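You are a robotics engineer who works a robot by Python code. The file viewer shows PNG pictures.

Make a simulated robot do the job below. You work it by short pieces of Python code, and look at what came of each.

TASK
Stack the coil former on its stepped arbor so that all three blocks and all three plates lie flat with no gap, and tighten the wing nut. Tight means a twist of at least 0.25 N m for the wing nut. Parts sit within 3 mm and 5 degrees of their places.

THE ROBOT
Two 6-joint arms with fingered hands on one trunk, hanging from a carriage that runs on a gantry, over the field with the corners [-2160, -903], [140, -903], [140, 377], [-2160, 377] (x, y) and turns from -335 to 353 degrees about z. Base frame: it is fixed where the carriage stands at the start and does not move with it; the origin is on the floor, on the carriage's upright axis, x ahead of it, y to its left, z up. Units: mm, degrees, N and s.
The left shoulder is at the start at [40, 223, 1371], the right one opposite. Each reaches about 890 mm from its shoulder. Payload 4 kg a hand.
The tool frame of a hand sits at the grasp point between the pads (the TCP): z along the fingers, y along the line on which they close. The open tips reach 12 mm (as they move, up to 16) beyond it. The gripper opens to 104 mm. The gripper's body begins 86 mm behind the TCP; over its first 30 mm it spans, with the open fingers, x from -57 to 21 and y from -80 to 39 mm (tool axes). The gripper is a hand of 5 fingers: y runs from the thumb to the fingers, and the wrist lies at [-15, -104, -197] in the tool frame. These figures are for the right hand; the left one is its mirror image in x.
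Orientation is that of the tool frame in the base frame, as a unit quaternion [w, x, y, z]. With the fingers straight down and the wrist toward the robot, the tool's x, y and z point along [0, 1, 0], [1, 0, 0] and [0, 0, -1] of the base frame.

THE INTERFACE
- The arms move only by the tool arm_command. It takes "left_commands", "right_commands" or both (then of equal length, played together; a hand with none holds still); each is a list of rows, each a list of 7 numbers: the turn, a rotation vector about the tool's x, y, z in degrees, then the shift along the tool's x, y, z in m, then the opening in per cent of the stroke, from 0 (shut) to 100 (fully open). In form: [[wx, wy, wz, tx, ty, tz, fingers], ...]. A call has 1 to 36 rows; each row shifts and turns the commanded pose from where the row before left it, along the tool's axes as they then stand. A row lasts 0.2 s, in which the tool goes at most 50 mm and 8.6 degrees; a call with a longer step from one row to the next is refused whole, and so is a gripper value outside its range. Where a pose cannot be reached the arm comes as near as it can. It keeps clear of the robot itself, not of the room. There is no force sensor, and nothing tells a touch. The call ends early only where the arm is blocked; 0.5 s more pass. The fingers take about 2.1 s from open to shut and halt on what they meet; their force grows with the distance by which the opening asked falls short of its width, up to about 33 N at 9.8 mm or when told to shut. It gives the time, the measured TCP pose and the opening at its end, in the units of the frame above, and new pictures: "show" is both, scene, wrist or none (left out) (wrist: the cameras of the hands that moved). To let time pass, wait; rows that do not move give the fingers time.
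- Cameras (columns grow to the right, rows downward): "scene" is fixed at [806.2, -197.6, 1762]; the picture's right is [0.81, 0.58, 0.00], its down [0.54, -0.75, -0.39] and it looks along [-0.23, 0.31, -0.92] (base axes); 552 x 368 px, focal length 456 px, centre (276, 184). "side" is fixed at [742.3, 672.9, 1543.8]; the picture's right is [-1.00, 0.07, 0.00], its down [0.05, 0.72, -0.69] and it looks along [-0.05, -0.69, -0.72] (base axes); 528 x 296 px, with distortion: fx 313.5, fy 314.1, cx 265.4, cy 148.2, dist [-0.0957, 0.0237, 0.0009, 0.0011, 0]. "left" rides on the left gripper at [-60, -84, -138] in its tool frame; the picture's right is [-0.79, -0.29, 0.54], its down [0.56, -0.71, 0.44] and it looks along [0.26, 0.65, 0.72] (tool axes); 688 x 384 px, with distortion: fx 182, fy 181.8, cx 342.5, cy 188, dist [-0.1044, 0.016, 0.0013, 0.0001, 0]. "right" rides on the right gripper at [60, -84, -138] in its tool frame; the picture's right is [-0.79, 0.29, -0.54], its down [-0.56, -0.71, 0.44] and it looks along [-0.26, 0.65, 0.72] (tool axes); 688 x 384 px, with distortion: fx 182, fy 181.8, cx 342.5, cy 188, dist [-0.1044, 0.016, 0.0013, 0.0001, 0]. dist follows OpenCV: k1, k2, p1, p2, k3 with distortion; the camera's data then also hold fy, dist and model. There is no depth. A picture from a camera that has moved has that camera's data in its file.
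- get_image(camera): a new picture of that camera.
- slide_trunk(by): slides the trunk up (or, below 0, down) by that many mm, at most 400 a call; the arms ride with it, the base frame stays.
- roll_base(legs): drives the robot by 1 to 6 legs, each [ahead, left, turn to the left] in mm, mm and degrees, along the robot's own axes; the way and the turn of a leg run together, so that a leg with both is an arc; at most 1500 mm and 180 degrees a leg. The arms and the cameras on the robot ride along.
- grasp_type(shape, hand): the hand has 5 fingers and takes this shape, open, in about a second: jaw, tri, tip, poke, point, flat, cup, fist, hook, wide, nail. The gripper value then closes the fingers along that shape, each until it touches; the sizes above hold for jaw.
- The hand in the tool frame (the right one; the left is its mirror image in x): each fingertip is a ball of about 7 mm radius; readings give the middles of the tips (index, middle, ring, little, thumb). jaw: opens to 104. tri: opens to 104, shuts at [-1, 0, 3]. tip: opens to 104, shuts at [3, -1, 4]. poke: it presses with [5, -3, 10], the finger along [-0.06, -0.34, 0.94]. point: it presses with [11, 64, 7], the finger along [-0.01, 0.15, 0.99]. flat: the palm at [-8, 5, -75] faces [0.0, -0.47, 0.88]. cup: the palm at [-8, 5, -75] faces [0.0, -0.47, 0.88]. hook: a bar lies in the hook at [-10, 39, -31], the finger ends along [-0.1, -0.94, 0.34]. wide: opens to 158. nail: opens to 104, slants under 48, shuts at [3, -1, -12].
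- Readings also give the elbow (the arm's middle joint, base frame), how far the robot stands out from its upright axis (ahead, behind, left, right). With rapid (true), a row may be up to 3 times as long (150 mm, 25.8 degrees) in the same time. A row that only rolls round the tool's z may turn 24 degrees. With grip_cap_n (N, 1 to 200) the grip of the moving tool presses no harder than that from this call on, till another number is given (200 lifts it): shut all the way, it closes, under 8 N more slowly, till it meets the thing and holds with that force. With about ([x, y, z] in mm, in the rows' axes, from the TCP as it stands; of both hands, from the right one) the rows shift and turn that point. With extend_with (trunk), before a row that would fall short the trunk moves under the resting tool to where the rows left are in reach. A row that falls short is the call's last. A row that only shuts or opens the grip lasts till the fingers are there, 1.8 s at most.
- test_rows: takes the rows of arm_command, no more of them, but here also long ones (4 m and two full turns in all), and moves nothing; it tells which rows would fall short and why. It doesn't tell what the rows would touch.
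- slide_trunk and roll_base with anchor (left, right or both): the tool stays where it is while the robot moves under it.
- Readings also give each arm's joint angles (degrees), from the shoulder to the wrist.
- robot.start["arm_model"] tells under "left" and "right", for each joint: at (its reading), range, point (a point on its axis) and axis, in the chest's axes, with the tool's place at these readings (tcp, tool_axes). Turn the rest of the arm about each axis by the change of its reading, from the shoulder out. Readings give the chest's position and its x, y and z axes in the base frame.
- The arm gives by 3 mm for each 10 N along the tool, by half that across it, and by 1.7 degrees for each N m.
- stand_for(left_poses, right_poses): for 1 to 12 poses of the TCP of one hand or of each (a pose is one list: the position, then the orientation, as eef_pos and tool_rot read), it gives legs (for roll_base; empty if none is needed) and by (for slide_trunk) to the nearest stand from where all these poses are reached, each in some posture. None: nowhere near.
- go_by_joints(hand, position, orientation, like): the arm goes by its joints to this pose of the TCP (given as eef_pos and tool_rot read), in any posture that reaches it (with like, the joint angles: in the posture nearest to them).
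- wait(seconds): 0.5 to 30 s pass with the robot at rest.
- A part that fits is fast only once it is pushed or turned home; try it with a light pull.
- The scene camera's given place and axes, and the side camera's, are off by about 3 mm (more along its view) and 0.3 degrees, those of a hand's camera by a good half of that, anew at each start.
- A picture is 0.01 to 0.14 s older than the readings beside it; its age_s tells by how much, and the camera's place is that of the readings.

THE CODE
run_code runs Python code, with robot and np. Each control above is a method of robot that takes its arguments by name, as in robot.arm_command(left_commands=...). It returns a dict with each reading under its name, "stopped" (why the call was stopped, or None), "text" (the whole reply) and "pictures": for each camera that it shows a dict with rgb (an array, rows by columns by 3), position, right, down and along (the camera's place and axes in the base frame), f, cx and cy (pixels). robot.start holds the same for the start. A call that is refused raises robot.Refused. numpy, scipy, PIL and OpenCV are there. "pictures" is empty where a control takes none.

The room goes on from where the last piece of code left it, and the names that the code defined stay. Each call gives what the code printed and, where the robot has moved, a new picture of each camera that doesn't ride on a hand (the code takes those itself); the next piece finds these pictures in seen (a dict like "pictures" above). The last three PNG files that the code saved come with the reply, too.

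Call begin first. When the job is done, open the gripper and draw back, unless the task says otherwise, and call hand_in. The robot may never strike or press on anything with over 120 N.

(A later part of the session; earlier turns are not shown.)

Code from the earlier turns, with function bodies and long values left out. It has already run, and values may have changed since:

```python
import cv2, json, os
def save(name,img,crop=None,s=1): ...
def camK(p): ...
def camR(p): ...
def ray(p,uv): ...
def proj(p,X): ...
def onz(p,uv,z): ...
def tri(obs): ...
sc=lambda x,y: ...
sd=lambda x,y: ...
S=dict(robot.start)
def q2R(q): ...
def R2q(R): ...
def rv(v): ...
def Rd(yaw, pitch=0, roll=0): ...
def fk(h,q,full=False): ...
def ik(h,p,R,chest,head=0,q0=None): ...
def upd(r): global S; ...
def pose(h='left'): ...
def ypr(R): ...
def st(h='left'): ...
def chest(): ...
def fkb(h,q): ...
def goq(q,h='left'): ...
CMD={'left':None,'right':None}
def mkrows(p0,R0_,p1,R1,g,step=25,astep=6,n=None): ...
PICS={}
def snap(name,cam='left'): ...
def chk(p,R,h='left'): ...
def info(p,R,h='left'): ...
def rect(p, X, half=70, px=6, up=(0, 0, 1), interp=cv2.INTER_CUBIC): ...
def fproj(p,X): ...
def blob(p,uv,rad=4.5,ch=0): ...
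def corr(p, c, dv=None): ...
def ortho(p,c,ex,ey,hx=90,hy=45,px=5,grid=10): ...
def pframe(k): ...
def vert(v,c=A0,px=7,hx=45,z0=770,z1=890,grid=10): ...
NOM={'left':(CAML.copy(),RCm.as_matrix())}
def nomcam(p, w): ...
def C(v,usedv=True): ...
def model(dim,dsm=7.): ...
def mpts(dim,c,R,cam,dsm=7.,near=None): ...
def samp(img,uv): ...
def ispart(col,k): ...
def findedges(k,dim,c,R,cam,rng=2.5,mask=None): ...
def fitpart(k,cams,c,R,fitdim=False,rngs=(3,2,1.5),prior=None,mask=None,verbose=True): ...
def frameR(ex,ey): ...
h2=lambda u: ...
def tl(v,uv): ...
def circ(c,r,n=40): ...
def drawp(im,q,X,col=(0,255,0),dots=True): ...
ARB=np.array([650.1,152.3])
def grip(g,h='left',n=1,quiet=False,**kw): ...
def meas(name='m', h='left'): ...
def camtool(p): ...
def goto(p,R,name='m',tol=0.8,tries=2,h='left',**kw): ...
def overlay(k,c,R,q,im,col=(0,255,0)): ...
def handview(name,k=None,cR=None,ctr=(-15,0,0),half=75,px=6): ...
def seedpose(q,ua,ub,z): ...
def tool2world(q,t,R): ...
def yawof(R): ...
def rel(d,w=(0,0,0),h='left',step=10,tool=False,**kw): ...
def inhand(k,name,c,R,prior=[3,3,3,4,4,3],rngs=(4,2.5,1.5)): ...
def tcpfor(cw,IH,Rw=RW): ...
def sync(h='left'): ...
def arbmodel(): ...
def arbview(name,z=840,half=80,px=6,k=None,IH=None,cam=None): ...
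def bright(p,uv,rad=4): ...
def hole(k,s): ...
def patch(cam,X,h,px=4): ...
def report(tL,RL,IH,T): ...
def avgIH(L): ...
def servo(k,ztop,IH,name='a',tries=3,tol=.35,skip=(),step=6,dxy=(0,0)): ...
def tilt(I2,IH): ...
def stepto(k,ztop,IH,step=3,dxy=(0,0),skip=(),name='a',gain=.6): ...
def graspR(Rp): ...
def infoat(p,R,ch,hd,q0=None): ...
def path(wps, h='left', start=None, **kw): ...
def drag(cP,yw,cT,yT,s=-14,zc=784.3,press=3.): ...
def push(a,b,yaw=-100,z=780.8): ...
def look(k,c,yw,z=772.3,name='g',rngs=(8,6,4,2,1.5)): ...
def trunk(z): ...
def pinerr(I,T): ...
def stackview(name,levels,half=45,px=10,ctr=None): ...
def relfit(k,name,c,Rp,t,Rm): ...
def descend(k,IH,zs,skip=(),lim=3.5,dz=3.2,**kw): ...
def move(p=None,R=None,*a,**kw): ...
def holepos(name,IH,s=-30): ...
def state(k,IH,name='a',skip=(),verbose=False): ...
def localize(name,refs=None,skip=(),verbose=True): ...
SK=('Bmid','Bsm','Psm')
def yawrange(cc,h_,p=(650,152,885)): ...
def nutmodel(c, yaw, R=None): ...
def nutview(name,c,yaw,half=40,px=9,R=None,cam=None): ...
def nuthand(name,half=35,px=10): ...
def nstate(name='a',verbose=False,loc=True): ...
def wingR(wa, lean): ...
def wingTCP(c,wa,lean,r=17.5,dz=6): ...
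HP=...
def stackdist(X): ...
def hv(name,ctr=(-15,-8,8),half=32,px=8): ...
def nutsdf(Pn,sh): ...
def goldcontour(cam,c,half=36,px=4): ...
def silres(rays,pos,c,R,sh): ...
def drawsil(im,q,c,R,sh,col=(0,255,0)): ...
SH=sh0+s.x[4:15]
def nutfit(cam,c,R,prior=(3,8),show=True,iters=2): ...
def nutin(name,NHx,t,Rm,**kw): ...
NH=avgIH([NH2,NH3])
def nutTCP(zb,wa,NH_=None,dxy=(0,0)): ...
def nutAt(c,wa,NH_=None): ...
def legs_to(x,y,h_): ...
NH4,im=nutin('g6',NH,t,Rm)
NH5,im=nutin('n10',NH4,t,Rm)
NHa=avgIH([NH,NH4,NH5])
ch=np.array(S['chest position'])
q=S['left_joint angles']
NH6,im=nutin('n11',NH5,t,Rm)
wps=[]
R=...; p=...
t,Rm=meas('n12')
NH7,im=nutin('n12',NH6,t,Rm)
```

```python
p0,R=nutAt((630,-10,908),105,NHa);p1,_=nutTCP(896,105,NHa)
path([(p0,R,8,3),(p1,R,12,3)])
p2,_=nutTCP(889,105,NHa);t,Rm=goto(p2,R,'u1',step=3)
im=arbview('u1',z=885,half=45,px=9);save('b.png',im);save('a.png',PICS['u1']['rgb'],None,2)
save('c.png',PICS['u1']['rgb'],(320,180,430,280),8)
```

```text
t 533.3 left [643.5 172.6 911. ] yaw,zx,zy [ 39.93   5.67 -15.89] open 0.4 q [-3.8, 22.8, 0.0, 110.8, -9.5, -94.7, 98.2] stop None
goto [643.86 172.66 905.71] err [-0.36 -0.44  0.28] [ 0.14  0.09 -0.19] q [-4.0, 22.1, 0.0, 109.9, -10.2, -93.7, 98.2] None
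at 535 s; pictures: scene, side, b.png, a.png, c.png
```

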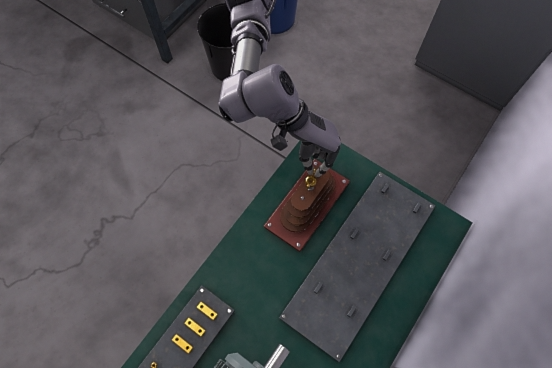

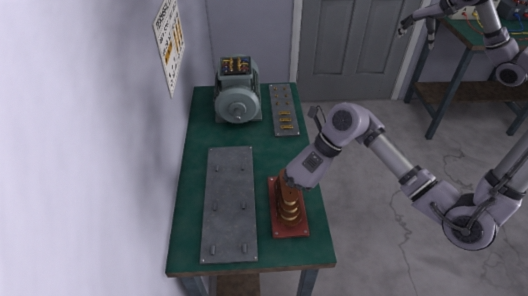

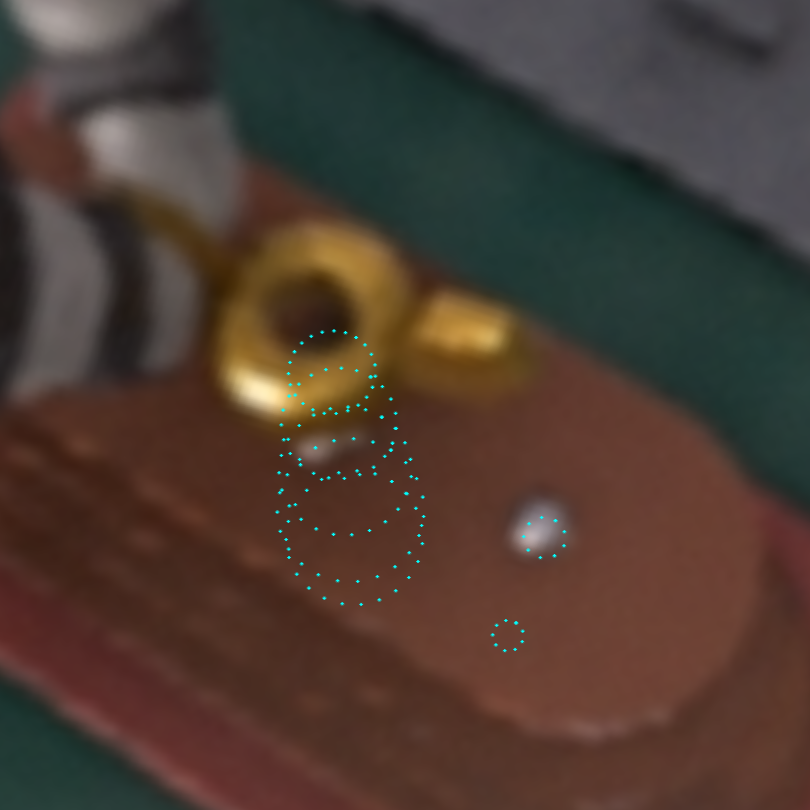

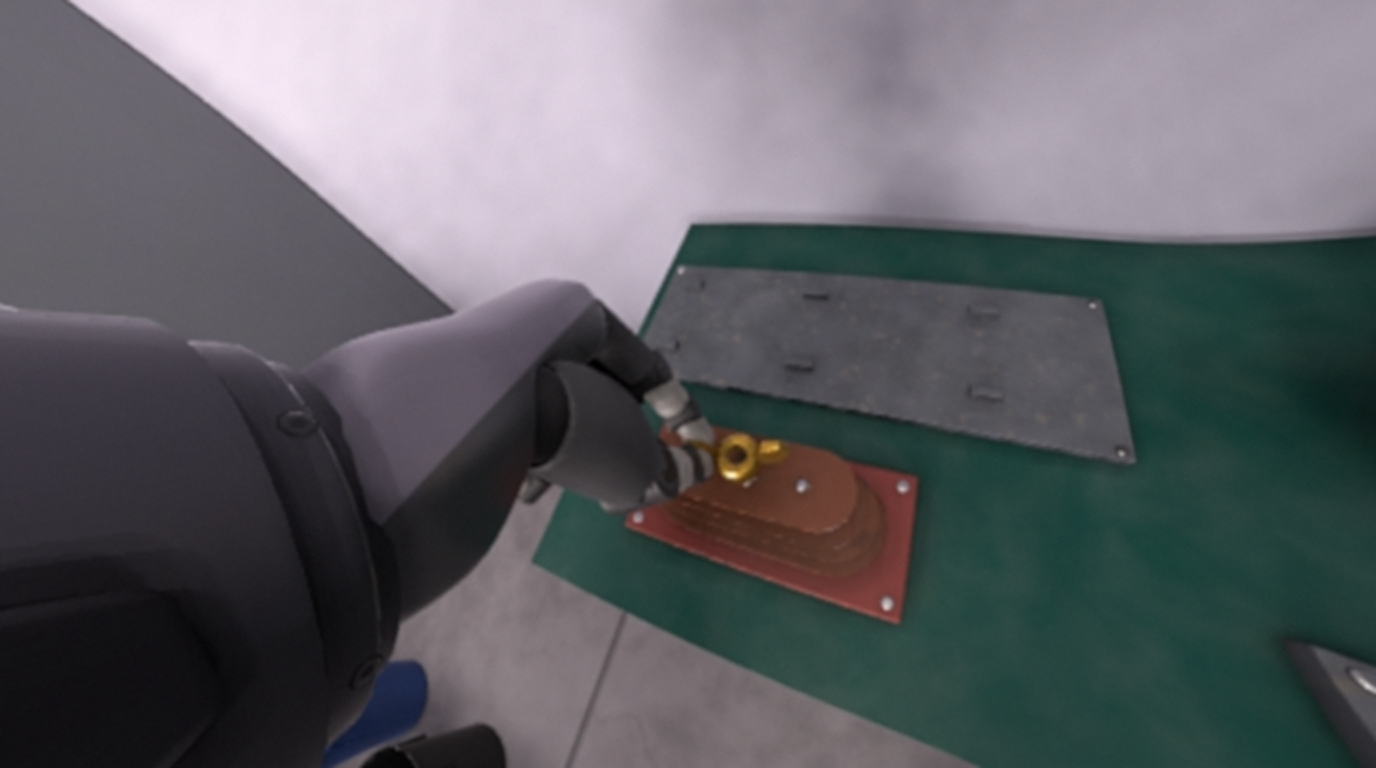

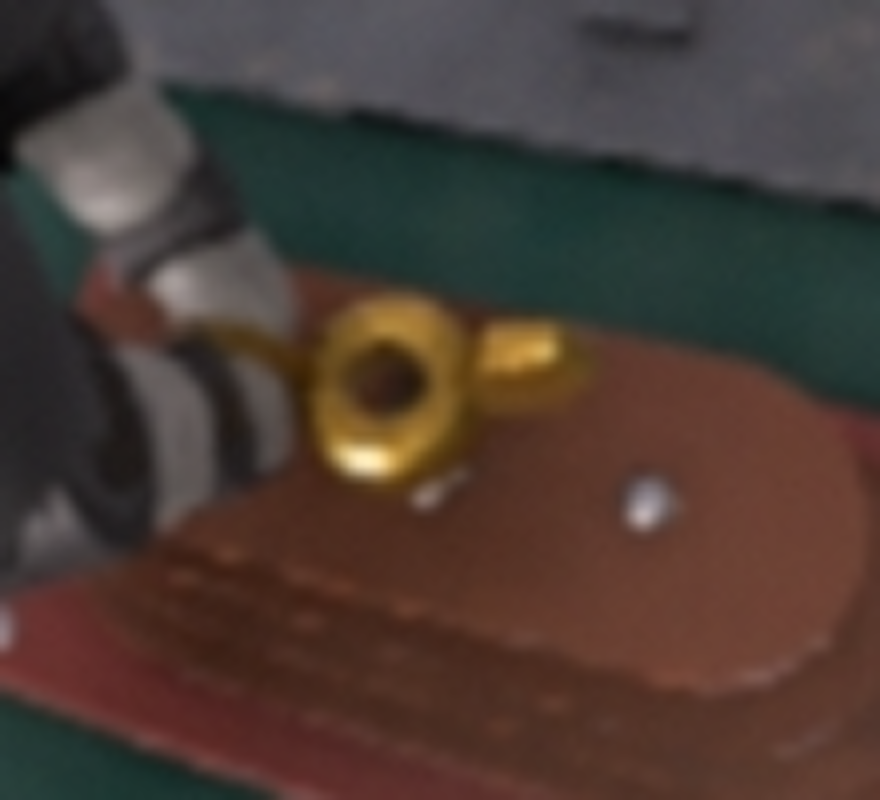

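```python
tU1,RU1=t,Rm
tl,Rl=localize('u1',skip=SK);print(tl-t)
t,Rm=goto(p2+[12,22,0],R,'u2',step=5);tl,Rl=localize('u2',skip=SK);print(tl-t)
im=arbview('u2',z=875,half=45,px=9);save('b.png',im)
ims=[]
for n in ('n10','n11','n12','u1','u2'):
    a=PICS[n]['rgb'][205:250,335:405].astype(float);a=(255*(a/255)**.6).astype(np.uint8);ims.append(cv2.resize(a,None,fx=6,fy=6,interpolation=cv2.INTER_CUBIC))
ims.append(ims[0]*0)
save('c.png',np.vstack([np.hstack(ims[:3]),np.hstack(ims[3:])]))
```

```text
loc [-0.01 -0.01 -0.07 -0.64 -0.62  0.31] ['scr1', 'scr3', 'pegA', 'scr4', 'pin'] rms 0.18
[-0.64 -0.62  0.31]
goto [655.86 194.66 905.71] err [-0.62 -0.11  0.16] [-0.03 -0.14  0.07] q [-6.6, 28.3, 0.0, 110.5, -4.5, -92.4, 101.2] None
loc [ 0.01  0.02  0.02 -0.02 -0.29  1.64] ['scr1', 'scr3', 'g2', 'pegA', 'scr4', 'pin'] rms 0.17
[-0.02 -0.29  1.64]
at 538 s; pictures: scene, side, b.png, c.png
```

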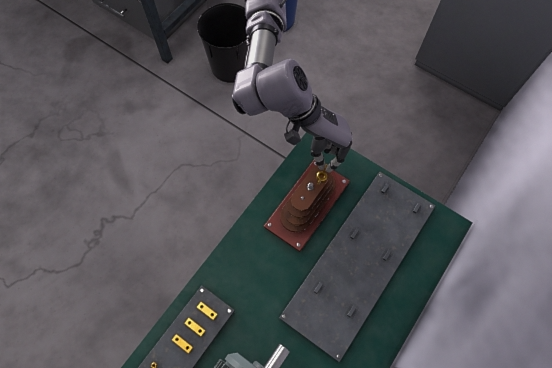

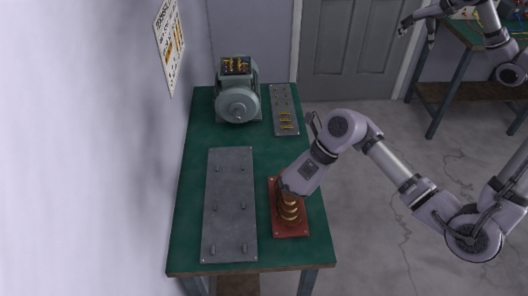

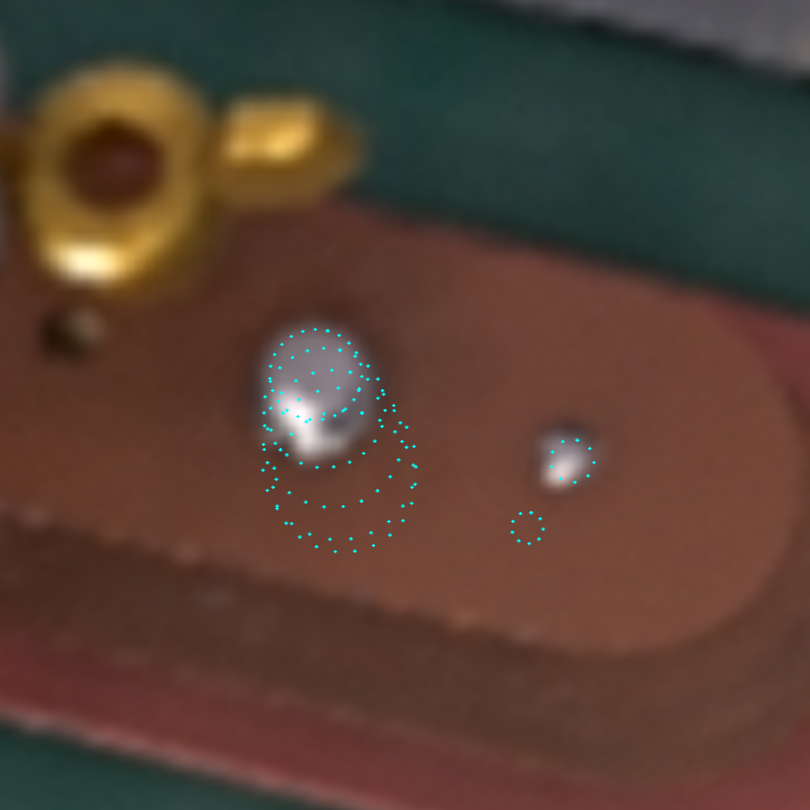

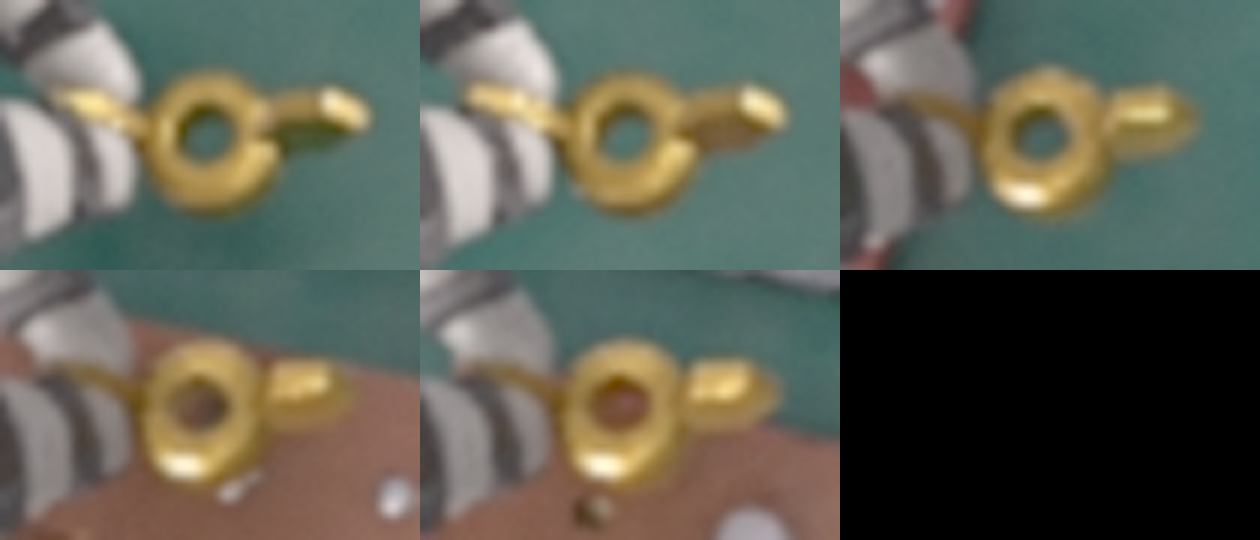

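```python
print(SH)
def nutover(name,NHx,half=32,px=9,gam=.7):
    q0=camtool(PICS[name]);im,q=rect(q0,NHx[0],half,px,up=(0,1,0));im=(255*(im/255.)**gam).astype(np.uint8).copy();drawsil(im,q,NHx[0],NHx[1],SH);return im
save('a.png',np.vstack([np.hstack([nutover(n,x,px=7) for n in ('n11','n12','u2')]) for x in (NHa,NH7)]))
```

```text
[11.2   9.9   9.8   0.5   3.58 11.69 -1.85  5.62 17.55  7.03  6.74]
at 538 s; pictures: a.png
```

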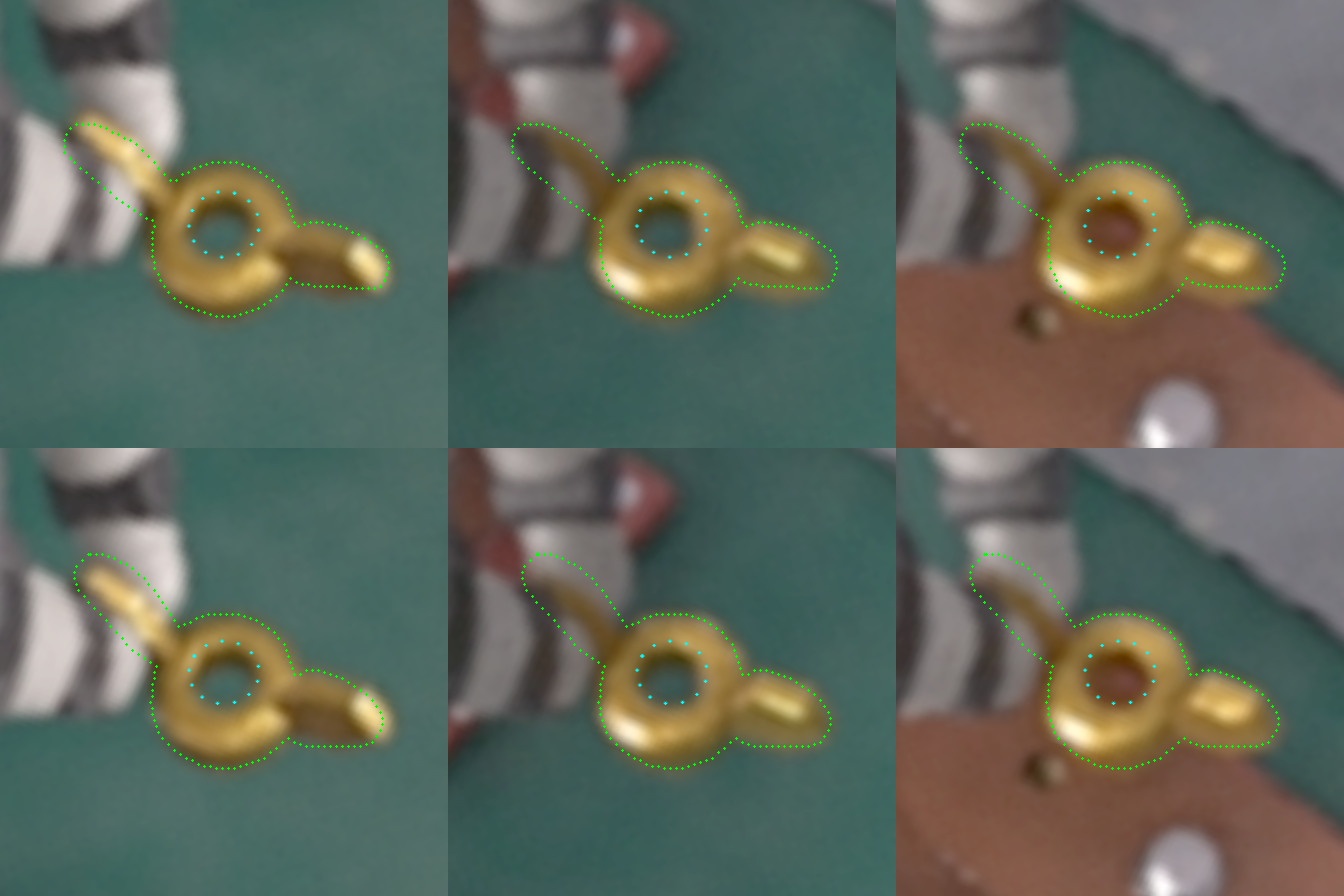

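```python
NHb=avgIH([NHa,NH6,NH7]);print(NHb)
p,R=nutTCP(889,105,NHb,dxy=(.3,.3));move(p,R,step=5)
p,R=nutTCP(885,105,NHb,dxy=(.3,.3));t,Rm=goto(p,R,'u3',step=2,tol=.5)
tl,Rl=localize('u3',skip=SK);print('hub',t+Rm@NHb[0],tl+Rl@NHb[0])
def both(name,NHx=None,px=9,half=36):
    NHx=NHx or NHb;q0=camtool(PICS[name]);im,q=rect(q0,NHx[0],half,px,up=(0,1,0));im=(255*(im/255.)**.7).astype(np.uint8).copy();drawsil(im,q,NHx[0],NHx[1],SH)
    cam=C(name);o,Rc=NOM['left'];Rt=camR(cam)@camR(q0).T;tt=cam['position']-Rt@q0['position']
    X=np.vstack([circ((ARB[0],ARB[1],880.5),4.5,20),circ((ARB[0],122.4,867),2.5,10)]);drawp(im,q,(X-tt)@Rt,(255,0,0));return im
save('a.png',np.hstack([both('u2'),both('u3')]))
```

```text
(array([-17.36,  -8.05,   9.9 ]), array([[ 0.85,  0.45, -0.28],
       [ 0.46, -0.89, -0.06],
       [-0.27, -0.07, -0.96]]))
t 539.5 left [642.4 172.7 904.6] yaw,zx,zy [ 41.88   8.05 -13.97] open 0.4 q [-3.2, 19.5, 0.0, 108.6, -15.4, -93.8, 98.4] stop None
goto [643.54 172.59 900.52] err [ 0.21 -0.84 -1.4 ] [-0.   -0.12  0.11] q [-3.5, 19.4, 0.0, 108.2, -15.6, -93.1, 98.7] None
loc [ 0.01  0.   -0.02 -0.17 -0.27 -0.32] ['scr1', 'scr3', 'g2', 'pegA', 'scr4', 'pin'] rms 0.22
hub [650.14 153.43 897.69] [649.97 153.16 897.36]
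at 543 s; pictures: scene, side, a.png
```

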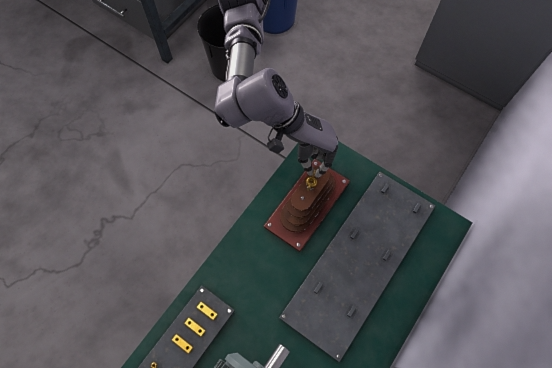

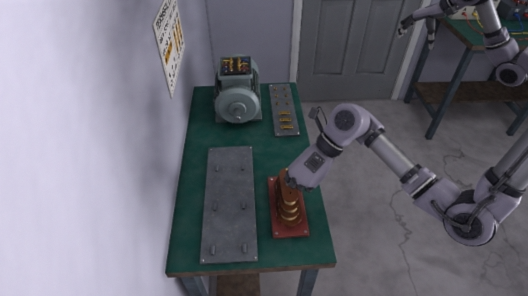

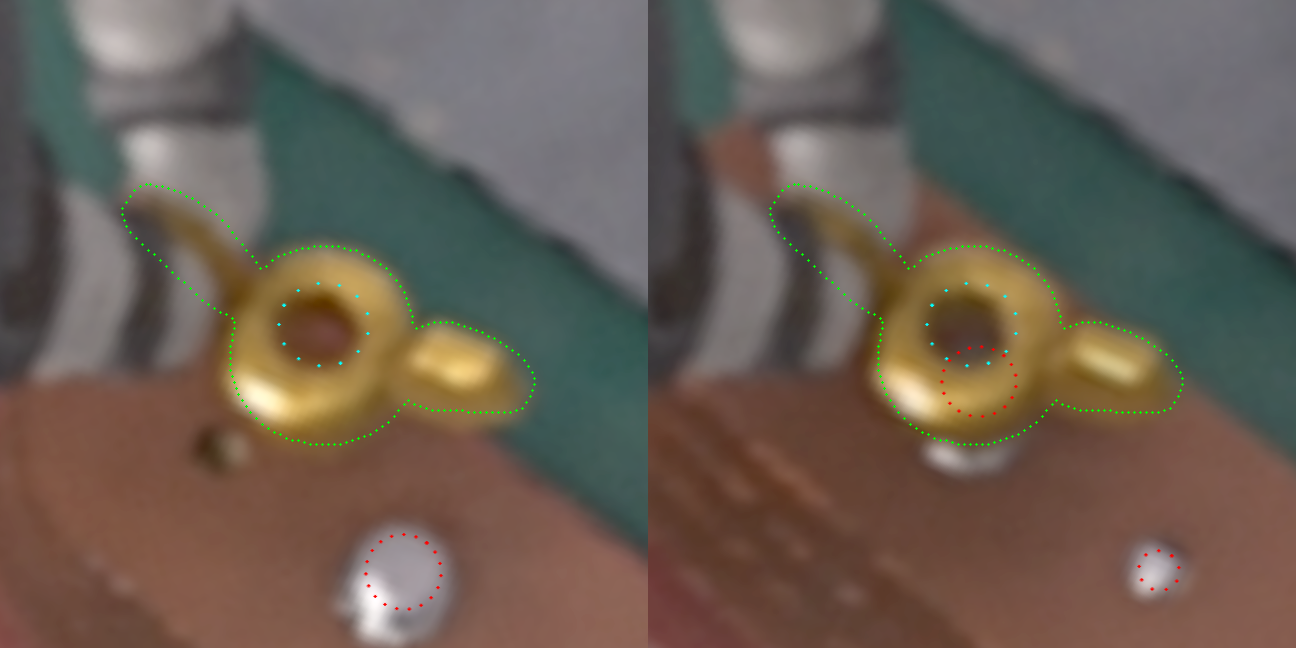

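```python
def ntrack(name,ref,NHx=None):
    NHx=NHx or NHb;out=[]
    for X,h in ((NHx[0],13),(NHx[0]+NHx[1]@np.array([-18,0,8.]),8)):
        a=rect(camtool(PICS[ref]),X,h,6,up=(0,1,0))[0].astype(np.float32);b=rect(camtool(PICS[name]),X,h+7,6,up=(0,1,0))[0].astype(np.float32)
        g=lambda f:np.clip(f[...,1]-f[...,2],0,255)
        m=cv2.matchTemplate(g(b),g(a),cv2.TM_CCOEFF_NORMED);_,mx,_,(i,j)=cv2.minMaxLoc(m);out.append(((i-42)/6,(j-42)/6,round(mx,2)))
    return np.round(out,2).tolist()
def stp(d,name,ref='u3',w=0,loc=True):
    p,R=CMD['left'];p=p+np.array(d,float)
    if w: c=np.array([ARB[0],ARB[1],0]);p=c+rv([0,0,w])@(p-c);R=rv([0,0,w])@R
    move(p,R,step=1.5 if not w else 3,astep=6,quiet=True);t,Rm=meas(name)
    s='%s hub %s wa %.1f track %s'%(name,(t+Rm@NHb[0]).round(2),yawof(Rm@NHb[1]),ntrack(name,ref))
    if loc:
        try: tl,Rl=localize(name,skip=SK,verbose=False);s+=' loc %s'%(tl+Rl@NHb[0]).round(2)
        except Exception as e: pass
    print(s,S['stopped']);return t,Rm
t,Rm=stp((0,-.7,-2),'u4');t,Rm=stp((0,0,-1.5),'u5')
save('a.png',np.hstack([both('u4'),both('u5')]))
```

```text
u4 hub [649.34 151.42 893.09] wa 105.1 track [[-0.17, 0.17, 0.99], [-0.17, 0.5, 1.0]] loc [650.02 151.46 894.19] None
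u5 hub [651.81 152.52 892.25] wa 105.1 track [[-0.5, 0.5, 0.98], [-0.67, 0.5, 0.99]] loc [651.64 152.47 892.74] None
at 545 s; pictures: scene, side, a.png
```

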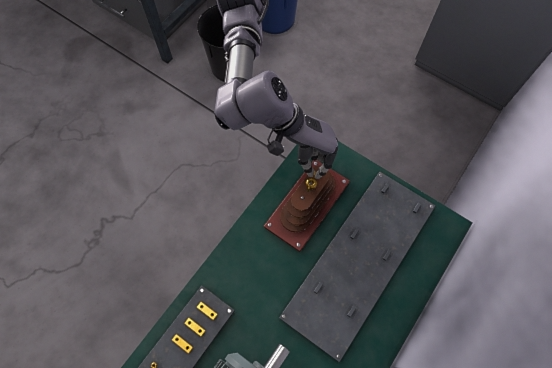

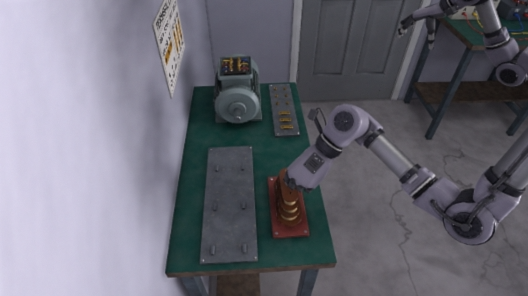

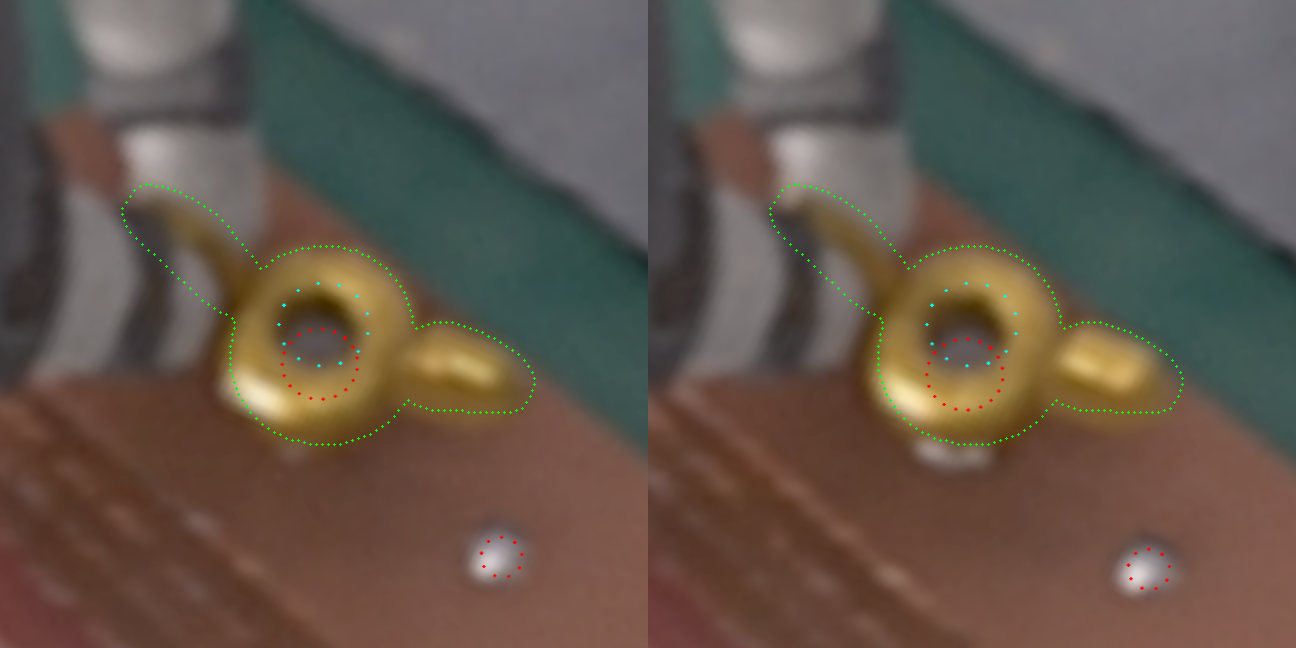

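```python
t,Rm=stp((-.9,0,-.8),'u6');print(CMD['left'][0]+CMD['left'][1]@NHb[0])
save('a.png',np.hstack([both('u5'),both('u6')]))
```

```text
u6 hub [648.57 152.86 893.09] wa 105.1 track [[0.0, -0.33, 0.98], [0.0, -0.5, 0.99]] loc [649.11 152.01 892.87] None
[649.5 151.9 892. ]
at 547 s; pictures: scene, side, a.png
```

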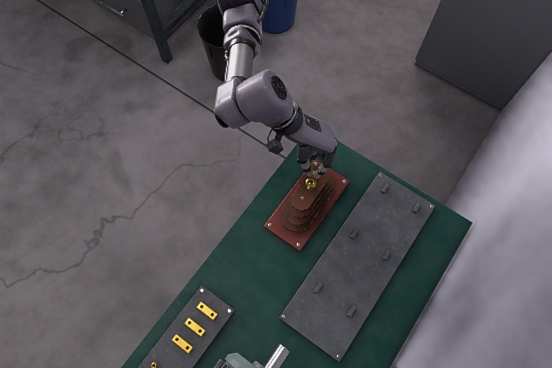

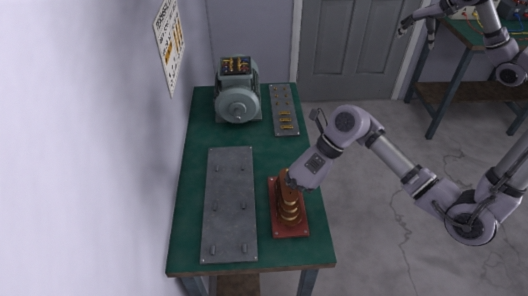

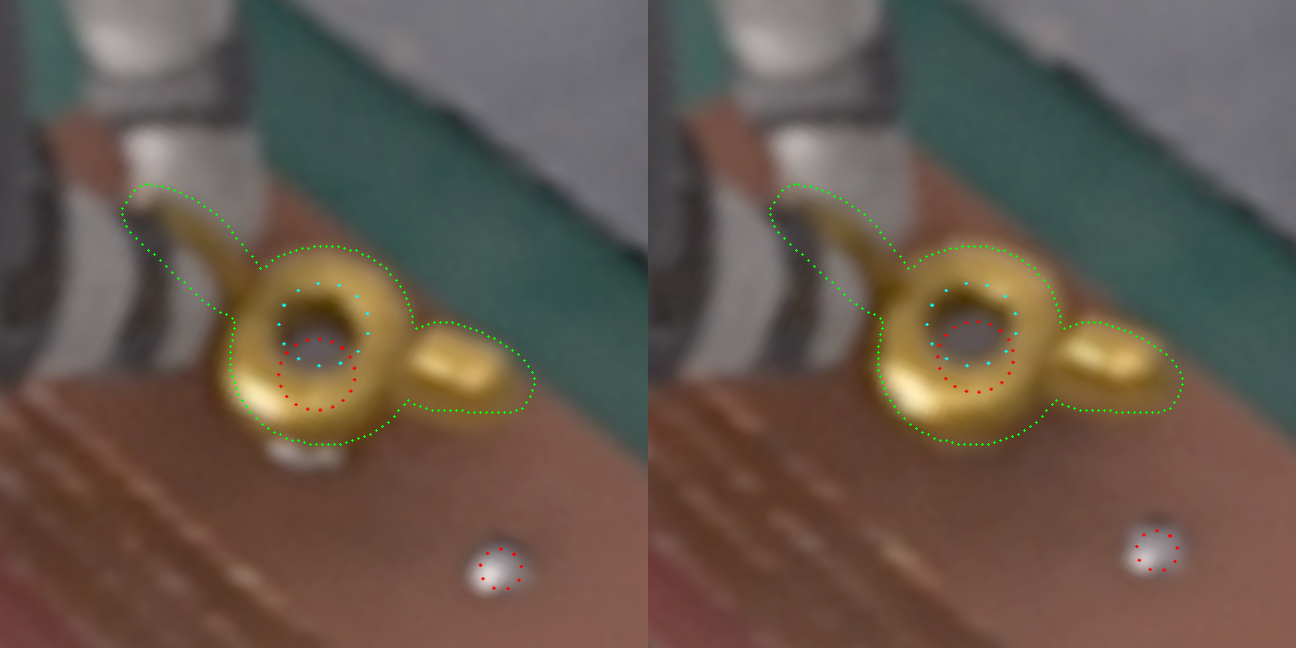

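```python
t,Rm=stp((.4,.2,-2),'u7');print(CMD['left'][0]+CMD['left'][1]@NHb[0],S['left_fingertips'][0],S['left_fingertips'][4])
save('a.png',np.hstack([both('u6'),both('u7')]))
```

```text
u7 hub [649.   151.67 888.99] wa 104.7 track [[0.17, -1.0, 0.97], [0.5, -1.17, 0.99]] loc [648.57 151.18 889.31] None
[649.9 152.1 890. ] [-6.0, 5.5, 4.2] [-0.5, -6.4, 2.6]
at 548 s; pictures: scene, side, a.png
```

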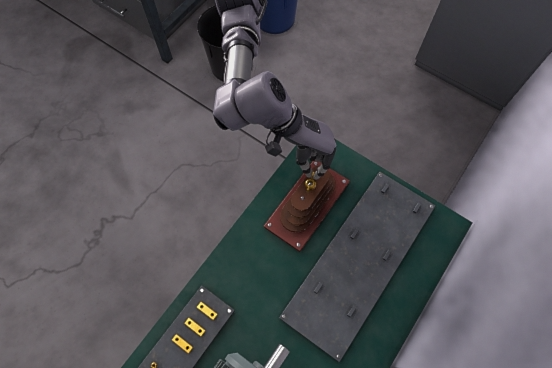

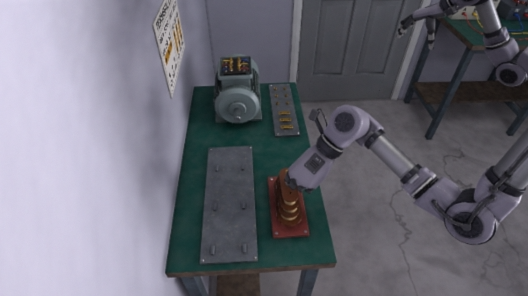

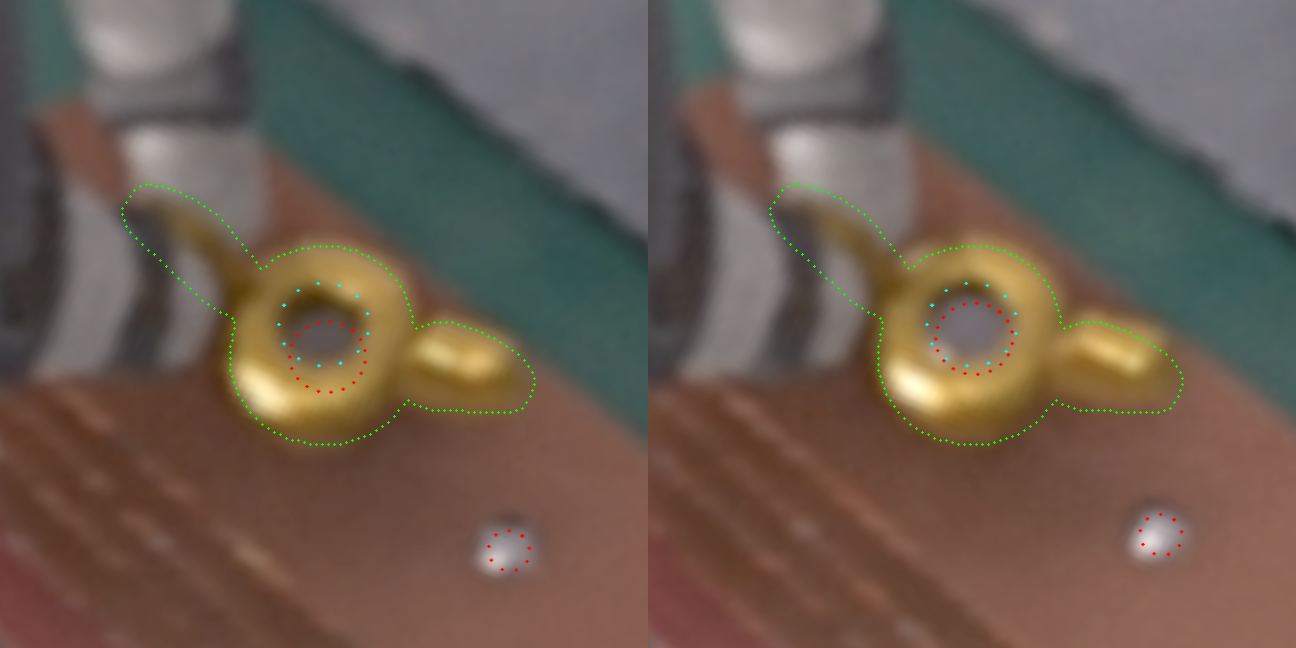

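```python
t,Rm=stp((.4,.3,-1.8),'u8');print(CMD['left'][0]+CMD['left'][1]@NHb[0],S['left_fingertips'][0],S['left_fingertips'][4])
save('a.png',np.hstack([both('u7'),both('u8')]))
```

```text
u8 hub [649.33 151.02 887.61] wa 104.7 track [[-0.17, -0.33, 0.98], [0.0, -0.17, 0.99]] loc [649.6  150.82 889.63] None
[650.3 152.4 888.2] [-6.0, 5.5, 4.2] [-0.1, -6.7, 3.5]
at 549 s; pictures: scene, side, a.png
```

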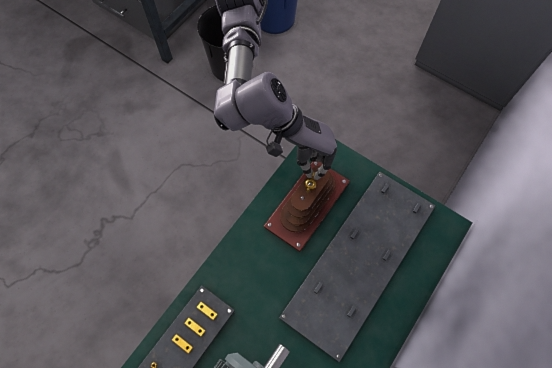

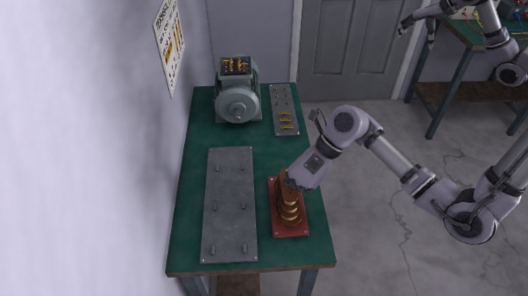

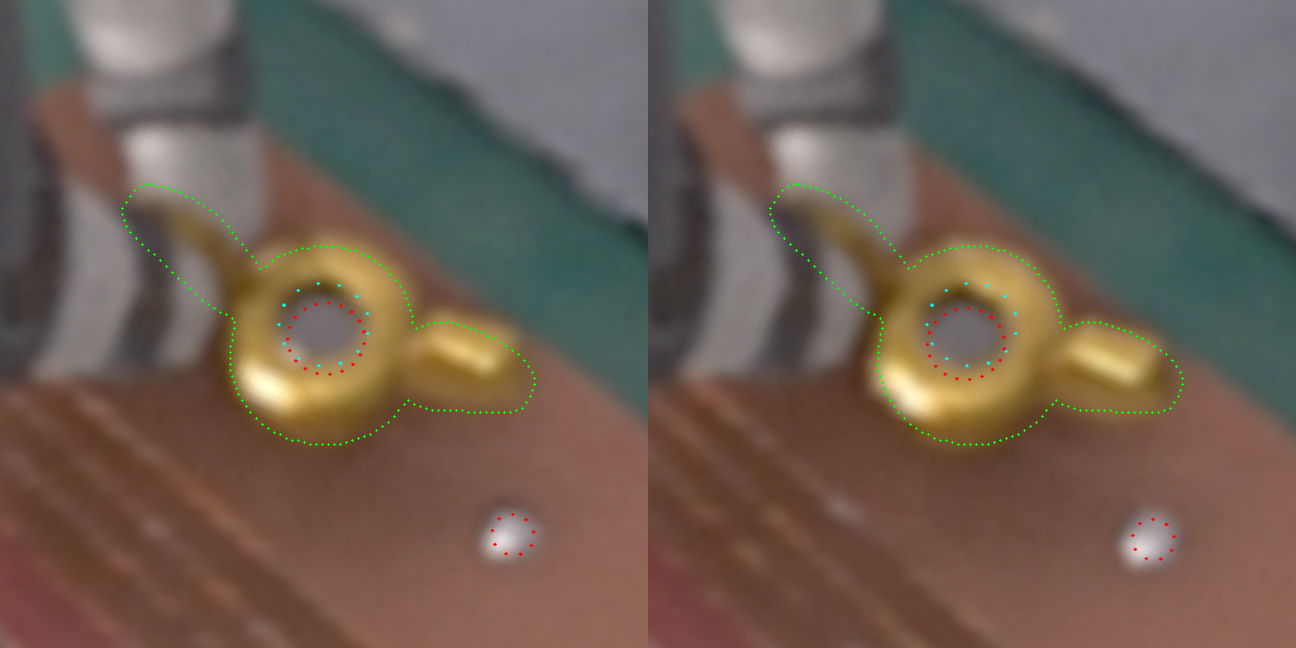

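```python
t,Rm=stp((0,.2,-2),'u9');print(CMD['left'][0]+CMD['left'][1]@NHb[0],S['left_fingertips'][0],S['left_fingertips'][4],ypr(Rm),ypr(CMD['left'][1]))
save('a.png',np.hstack([both('u8'),both('u9')]))
```

```text
u9 hub [652.01 152.92 887.18] wa 105.1 track [[-0.5, 0.83, 0.97], [-1.17, 0.5, 0.99]] loc [652.04 153.17 888.21] None
[650.3 152.6 886.2] [-6.0, 5.5, 4.2] [0.7, -6.5, 3.0] [ 42.26   8.16 -13.86] [ 42.13   8.2  -14.1 ]
at 550 s; pictures: scene, side, a.png
```

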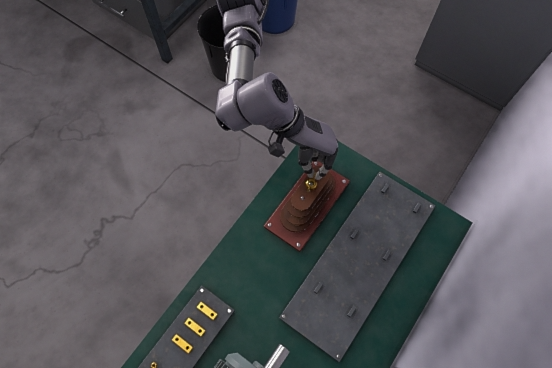

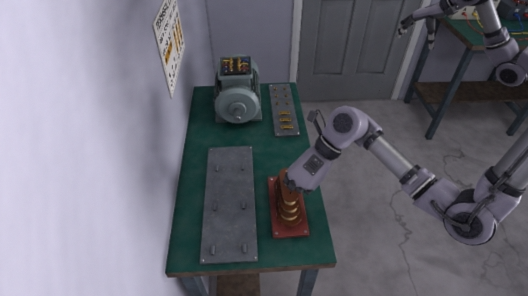

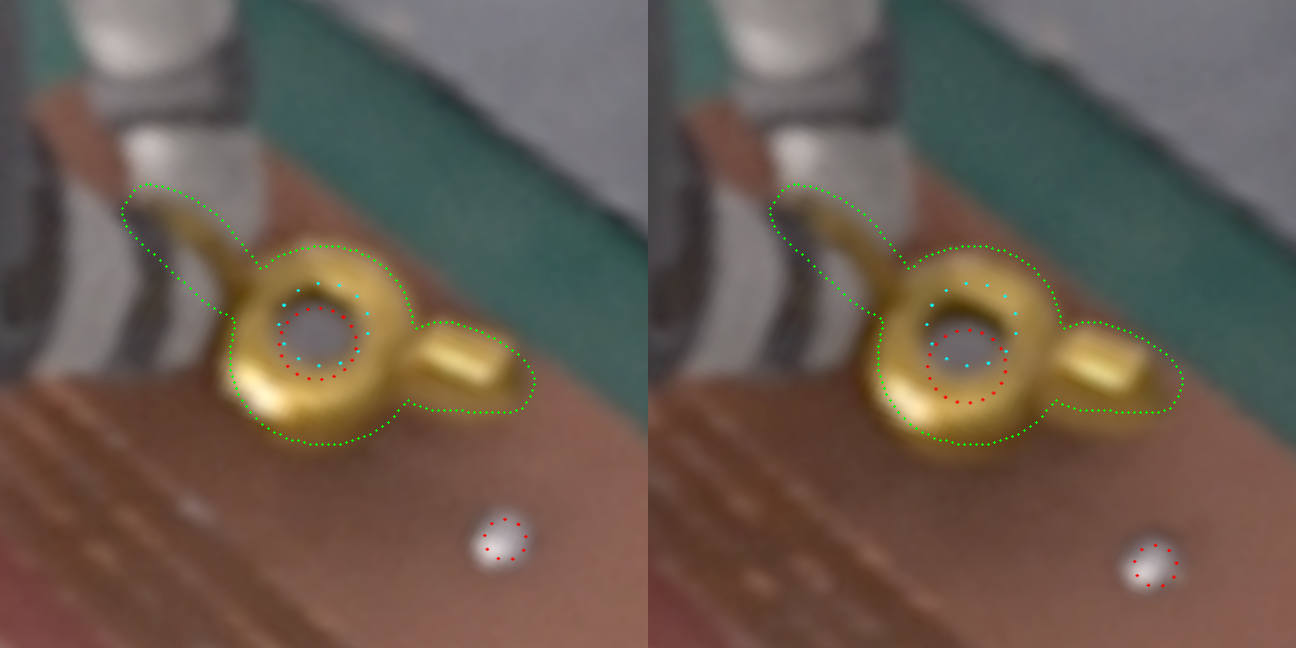

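```python
t,Rm=stp((-.3,-.2,-1.5),'u10');print(CMD['left'][0]+CMD['left'][1]@NHb[0],S['left_fingertips'][0],S['left_fingertips'][4],ypr(Rm),ypr(CMD['left'][1]))
save('a.png',np.hstack([both('u9'),both('u10')]))
```

```text
u10 hub [650.45 153.36 886.56] wa 105.2 track [[-0.17, 0.33, 0.97], [-0.5, 0.33, 0.99]] loc [650.4  152.77 886.72] None
[650.  152.4 884.7] [-6.0, 5.5, 4.2] [-0.6, -7.5, 3.0] [ 42.26   8.55 -14.39] [ 42.13   8.2  -14.1 ]
at 552 s; pictures: scene, side, a.png
```

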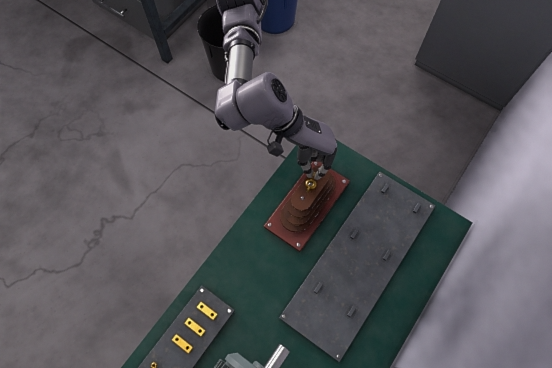

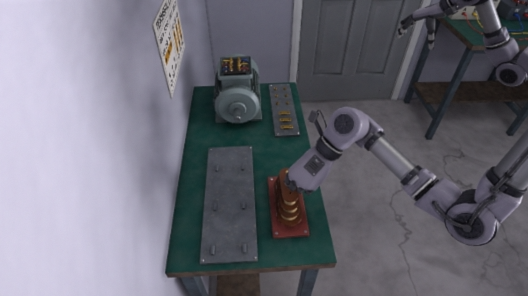

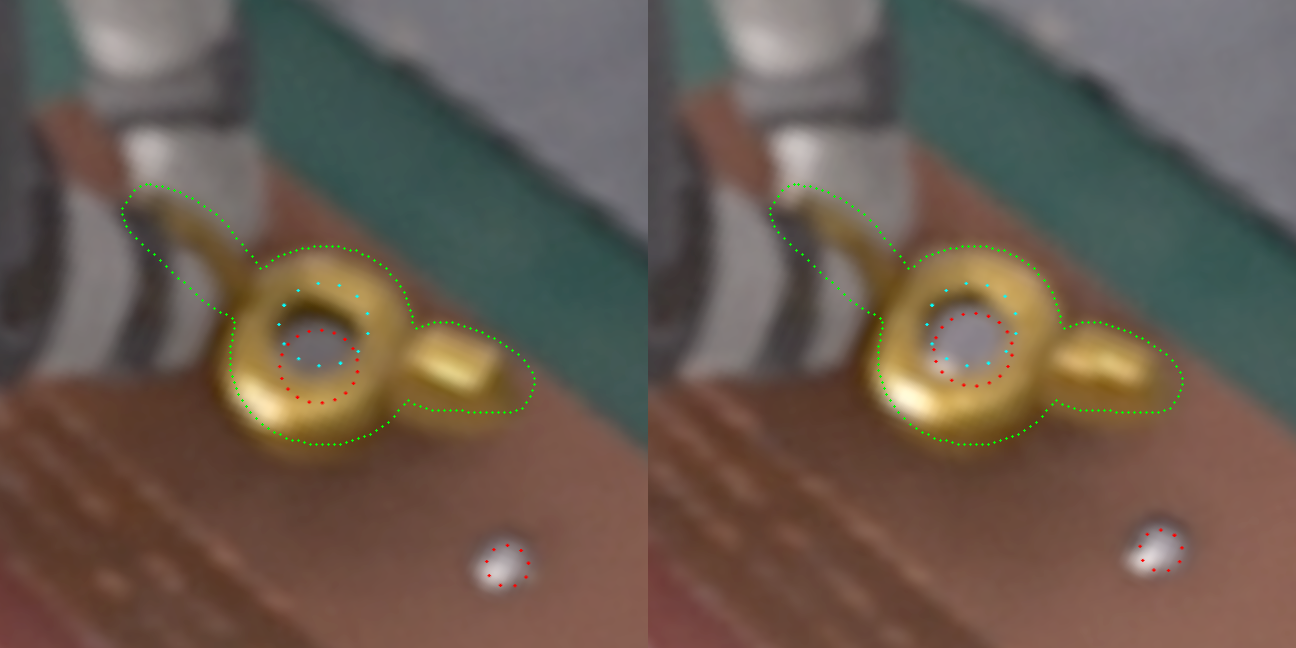

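```python
def turn(w,dz,name,ref='u3',astep=6,loc=False):
    p0,R0=CMD['left'];c=np.array([ARB[0],ARB[1],0]);n=int(np.ceil(abs(w)/astep));wps=[]
    for i in range(1,n+1):
        Q=rv([0,0,w*i/n]);wps.append((c+Q@(p0-c)+[0,0,dz*i/n],Q@R0,50,8.5))
    path(wps);t,Rm=meas(name)
    print(name,'hub',(t+Rm@NHb[0]).round(2),'cmd',(CMD['left'][0]+CMD['left'][1]@NHb[0]).round(2),'wa %.1f'%yawof(Rm@NHb[1]),'track',ntrack(name,ref),S['stopped']);return t,Rm
t,Rm=turn(-50,-.5,'u11')
save('a.png',np.hstack([both('u10'),both('u11')]))
```

```text
t 554.1 left [660.4 171.2 887. ] yaw,zx,zy [ -7.58  -5.15 -15.62] open 0.0 q [-16.2, 42.3, 0.0, 109.5, 17.2, -58.8, 68.4] stop None
u11 hub [649.88 152.41 883.49] cmd [650.11 152.44 884.2 ] wa 55.6 track [[0.5, 0.17, 0.9], [1.0, -0.67, 0.96]] None
at 555 s; pictures: scene, side, a.png
```

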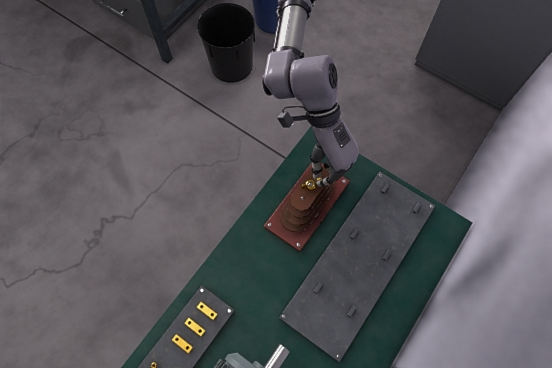

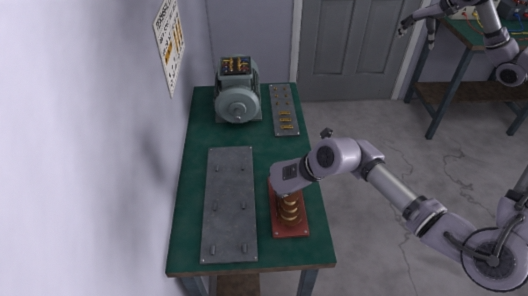

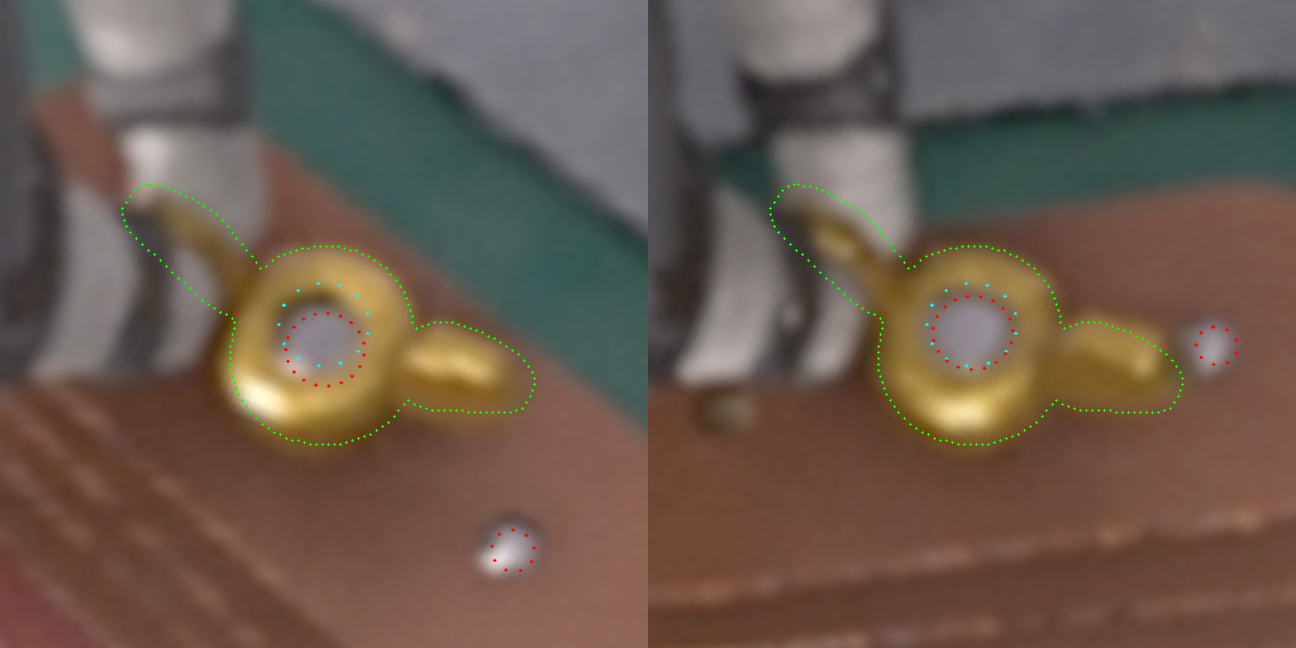

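```python
t,Rm=turn(-50,-2,'u12')
save('a.png',np.hstack([both('u11'),both('u12')]))
```

```text
t 556.7 left [670.9 157.  886.6] yaw,zx,zy [-57.74 -14.87  -6.33] open 0.0 q [-5.1, 51.9, 0.0, 95.7, 69.4, -55.0, -3.2] stop None
u12 hub [650.27 153.35 882.88] cmd [650.22 152.38 882.2 ] wa 5.1 track [[1.33, 0.17, 0.84], [2.83, -1.0, 0.95]] None
at 557 s; pictures: scene, side, a.png
```

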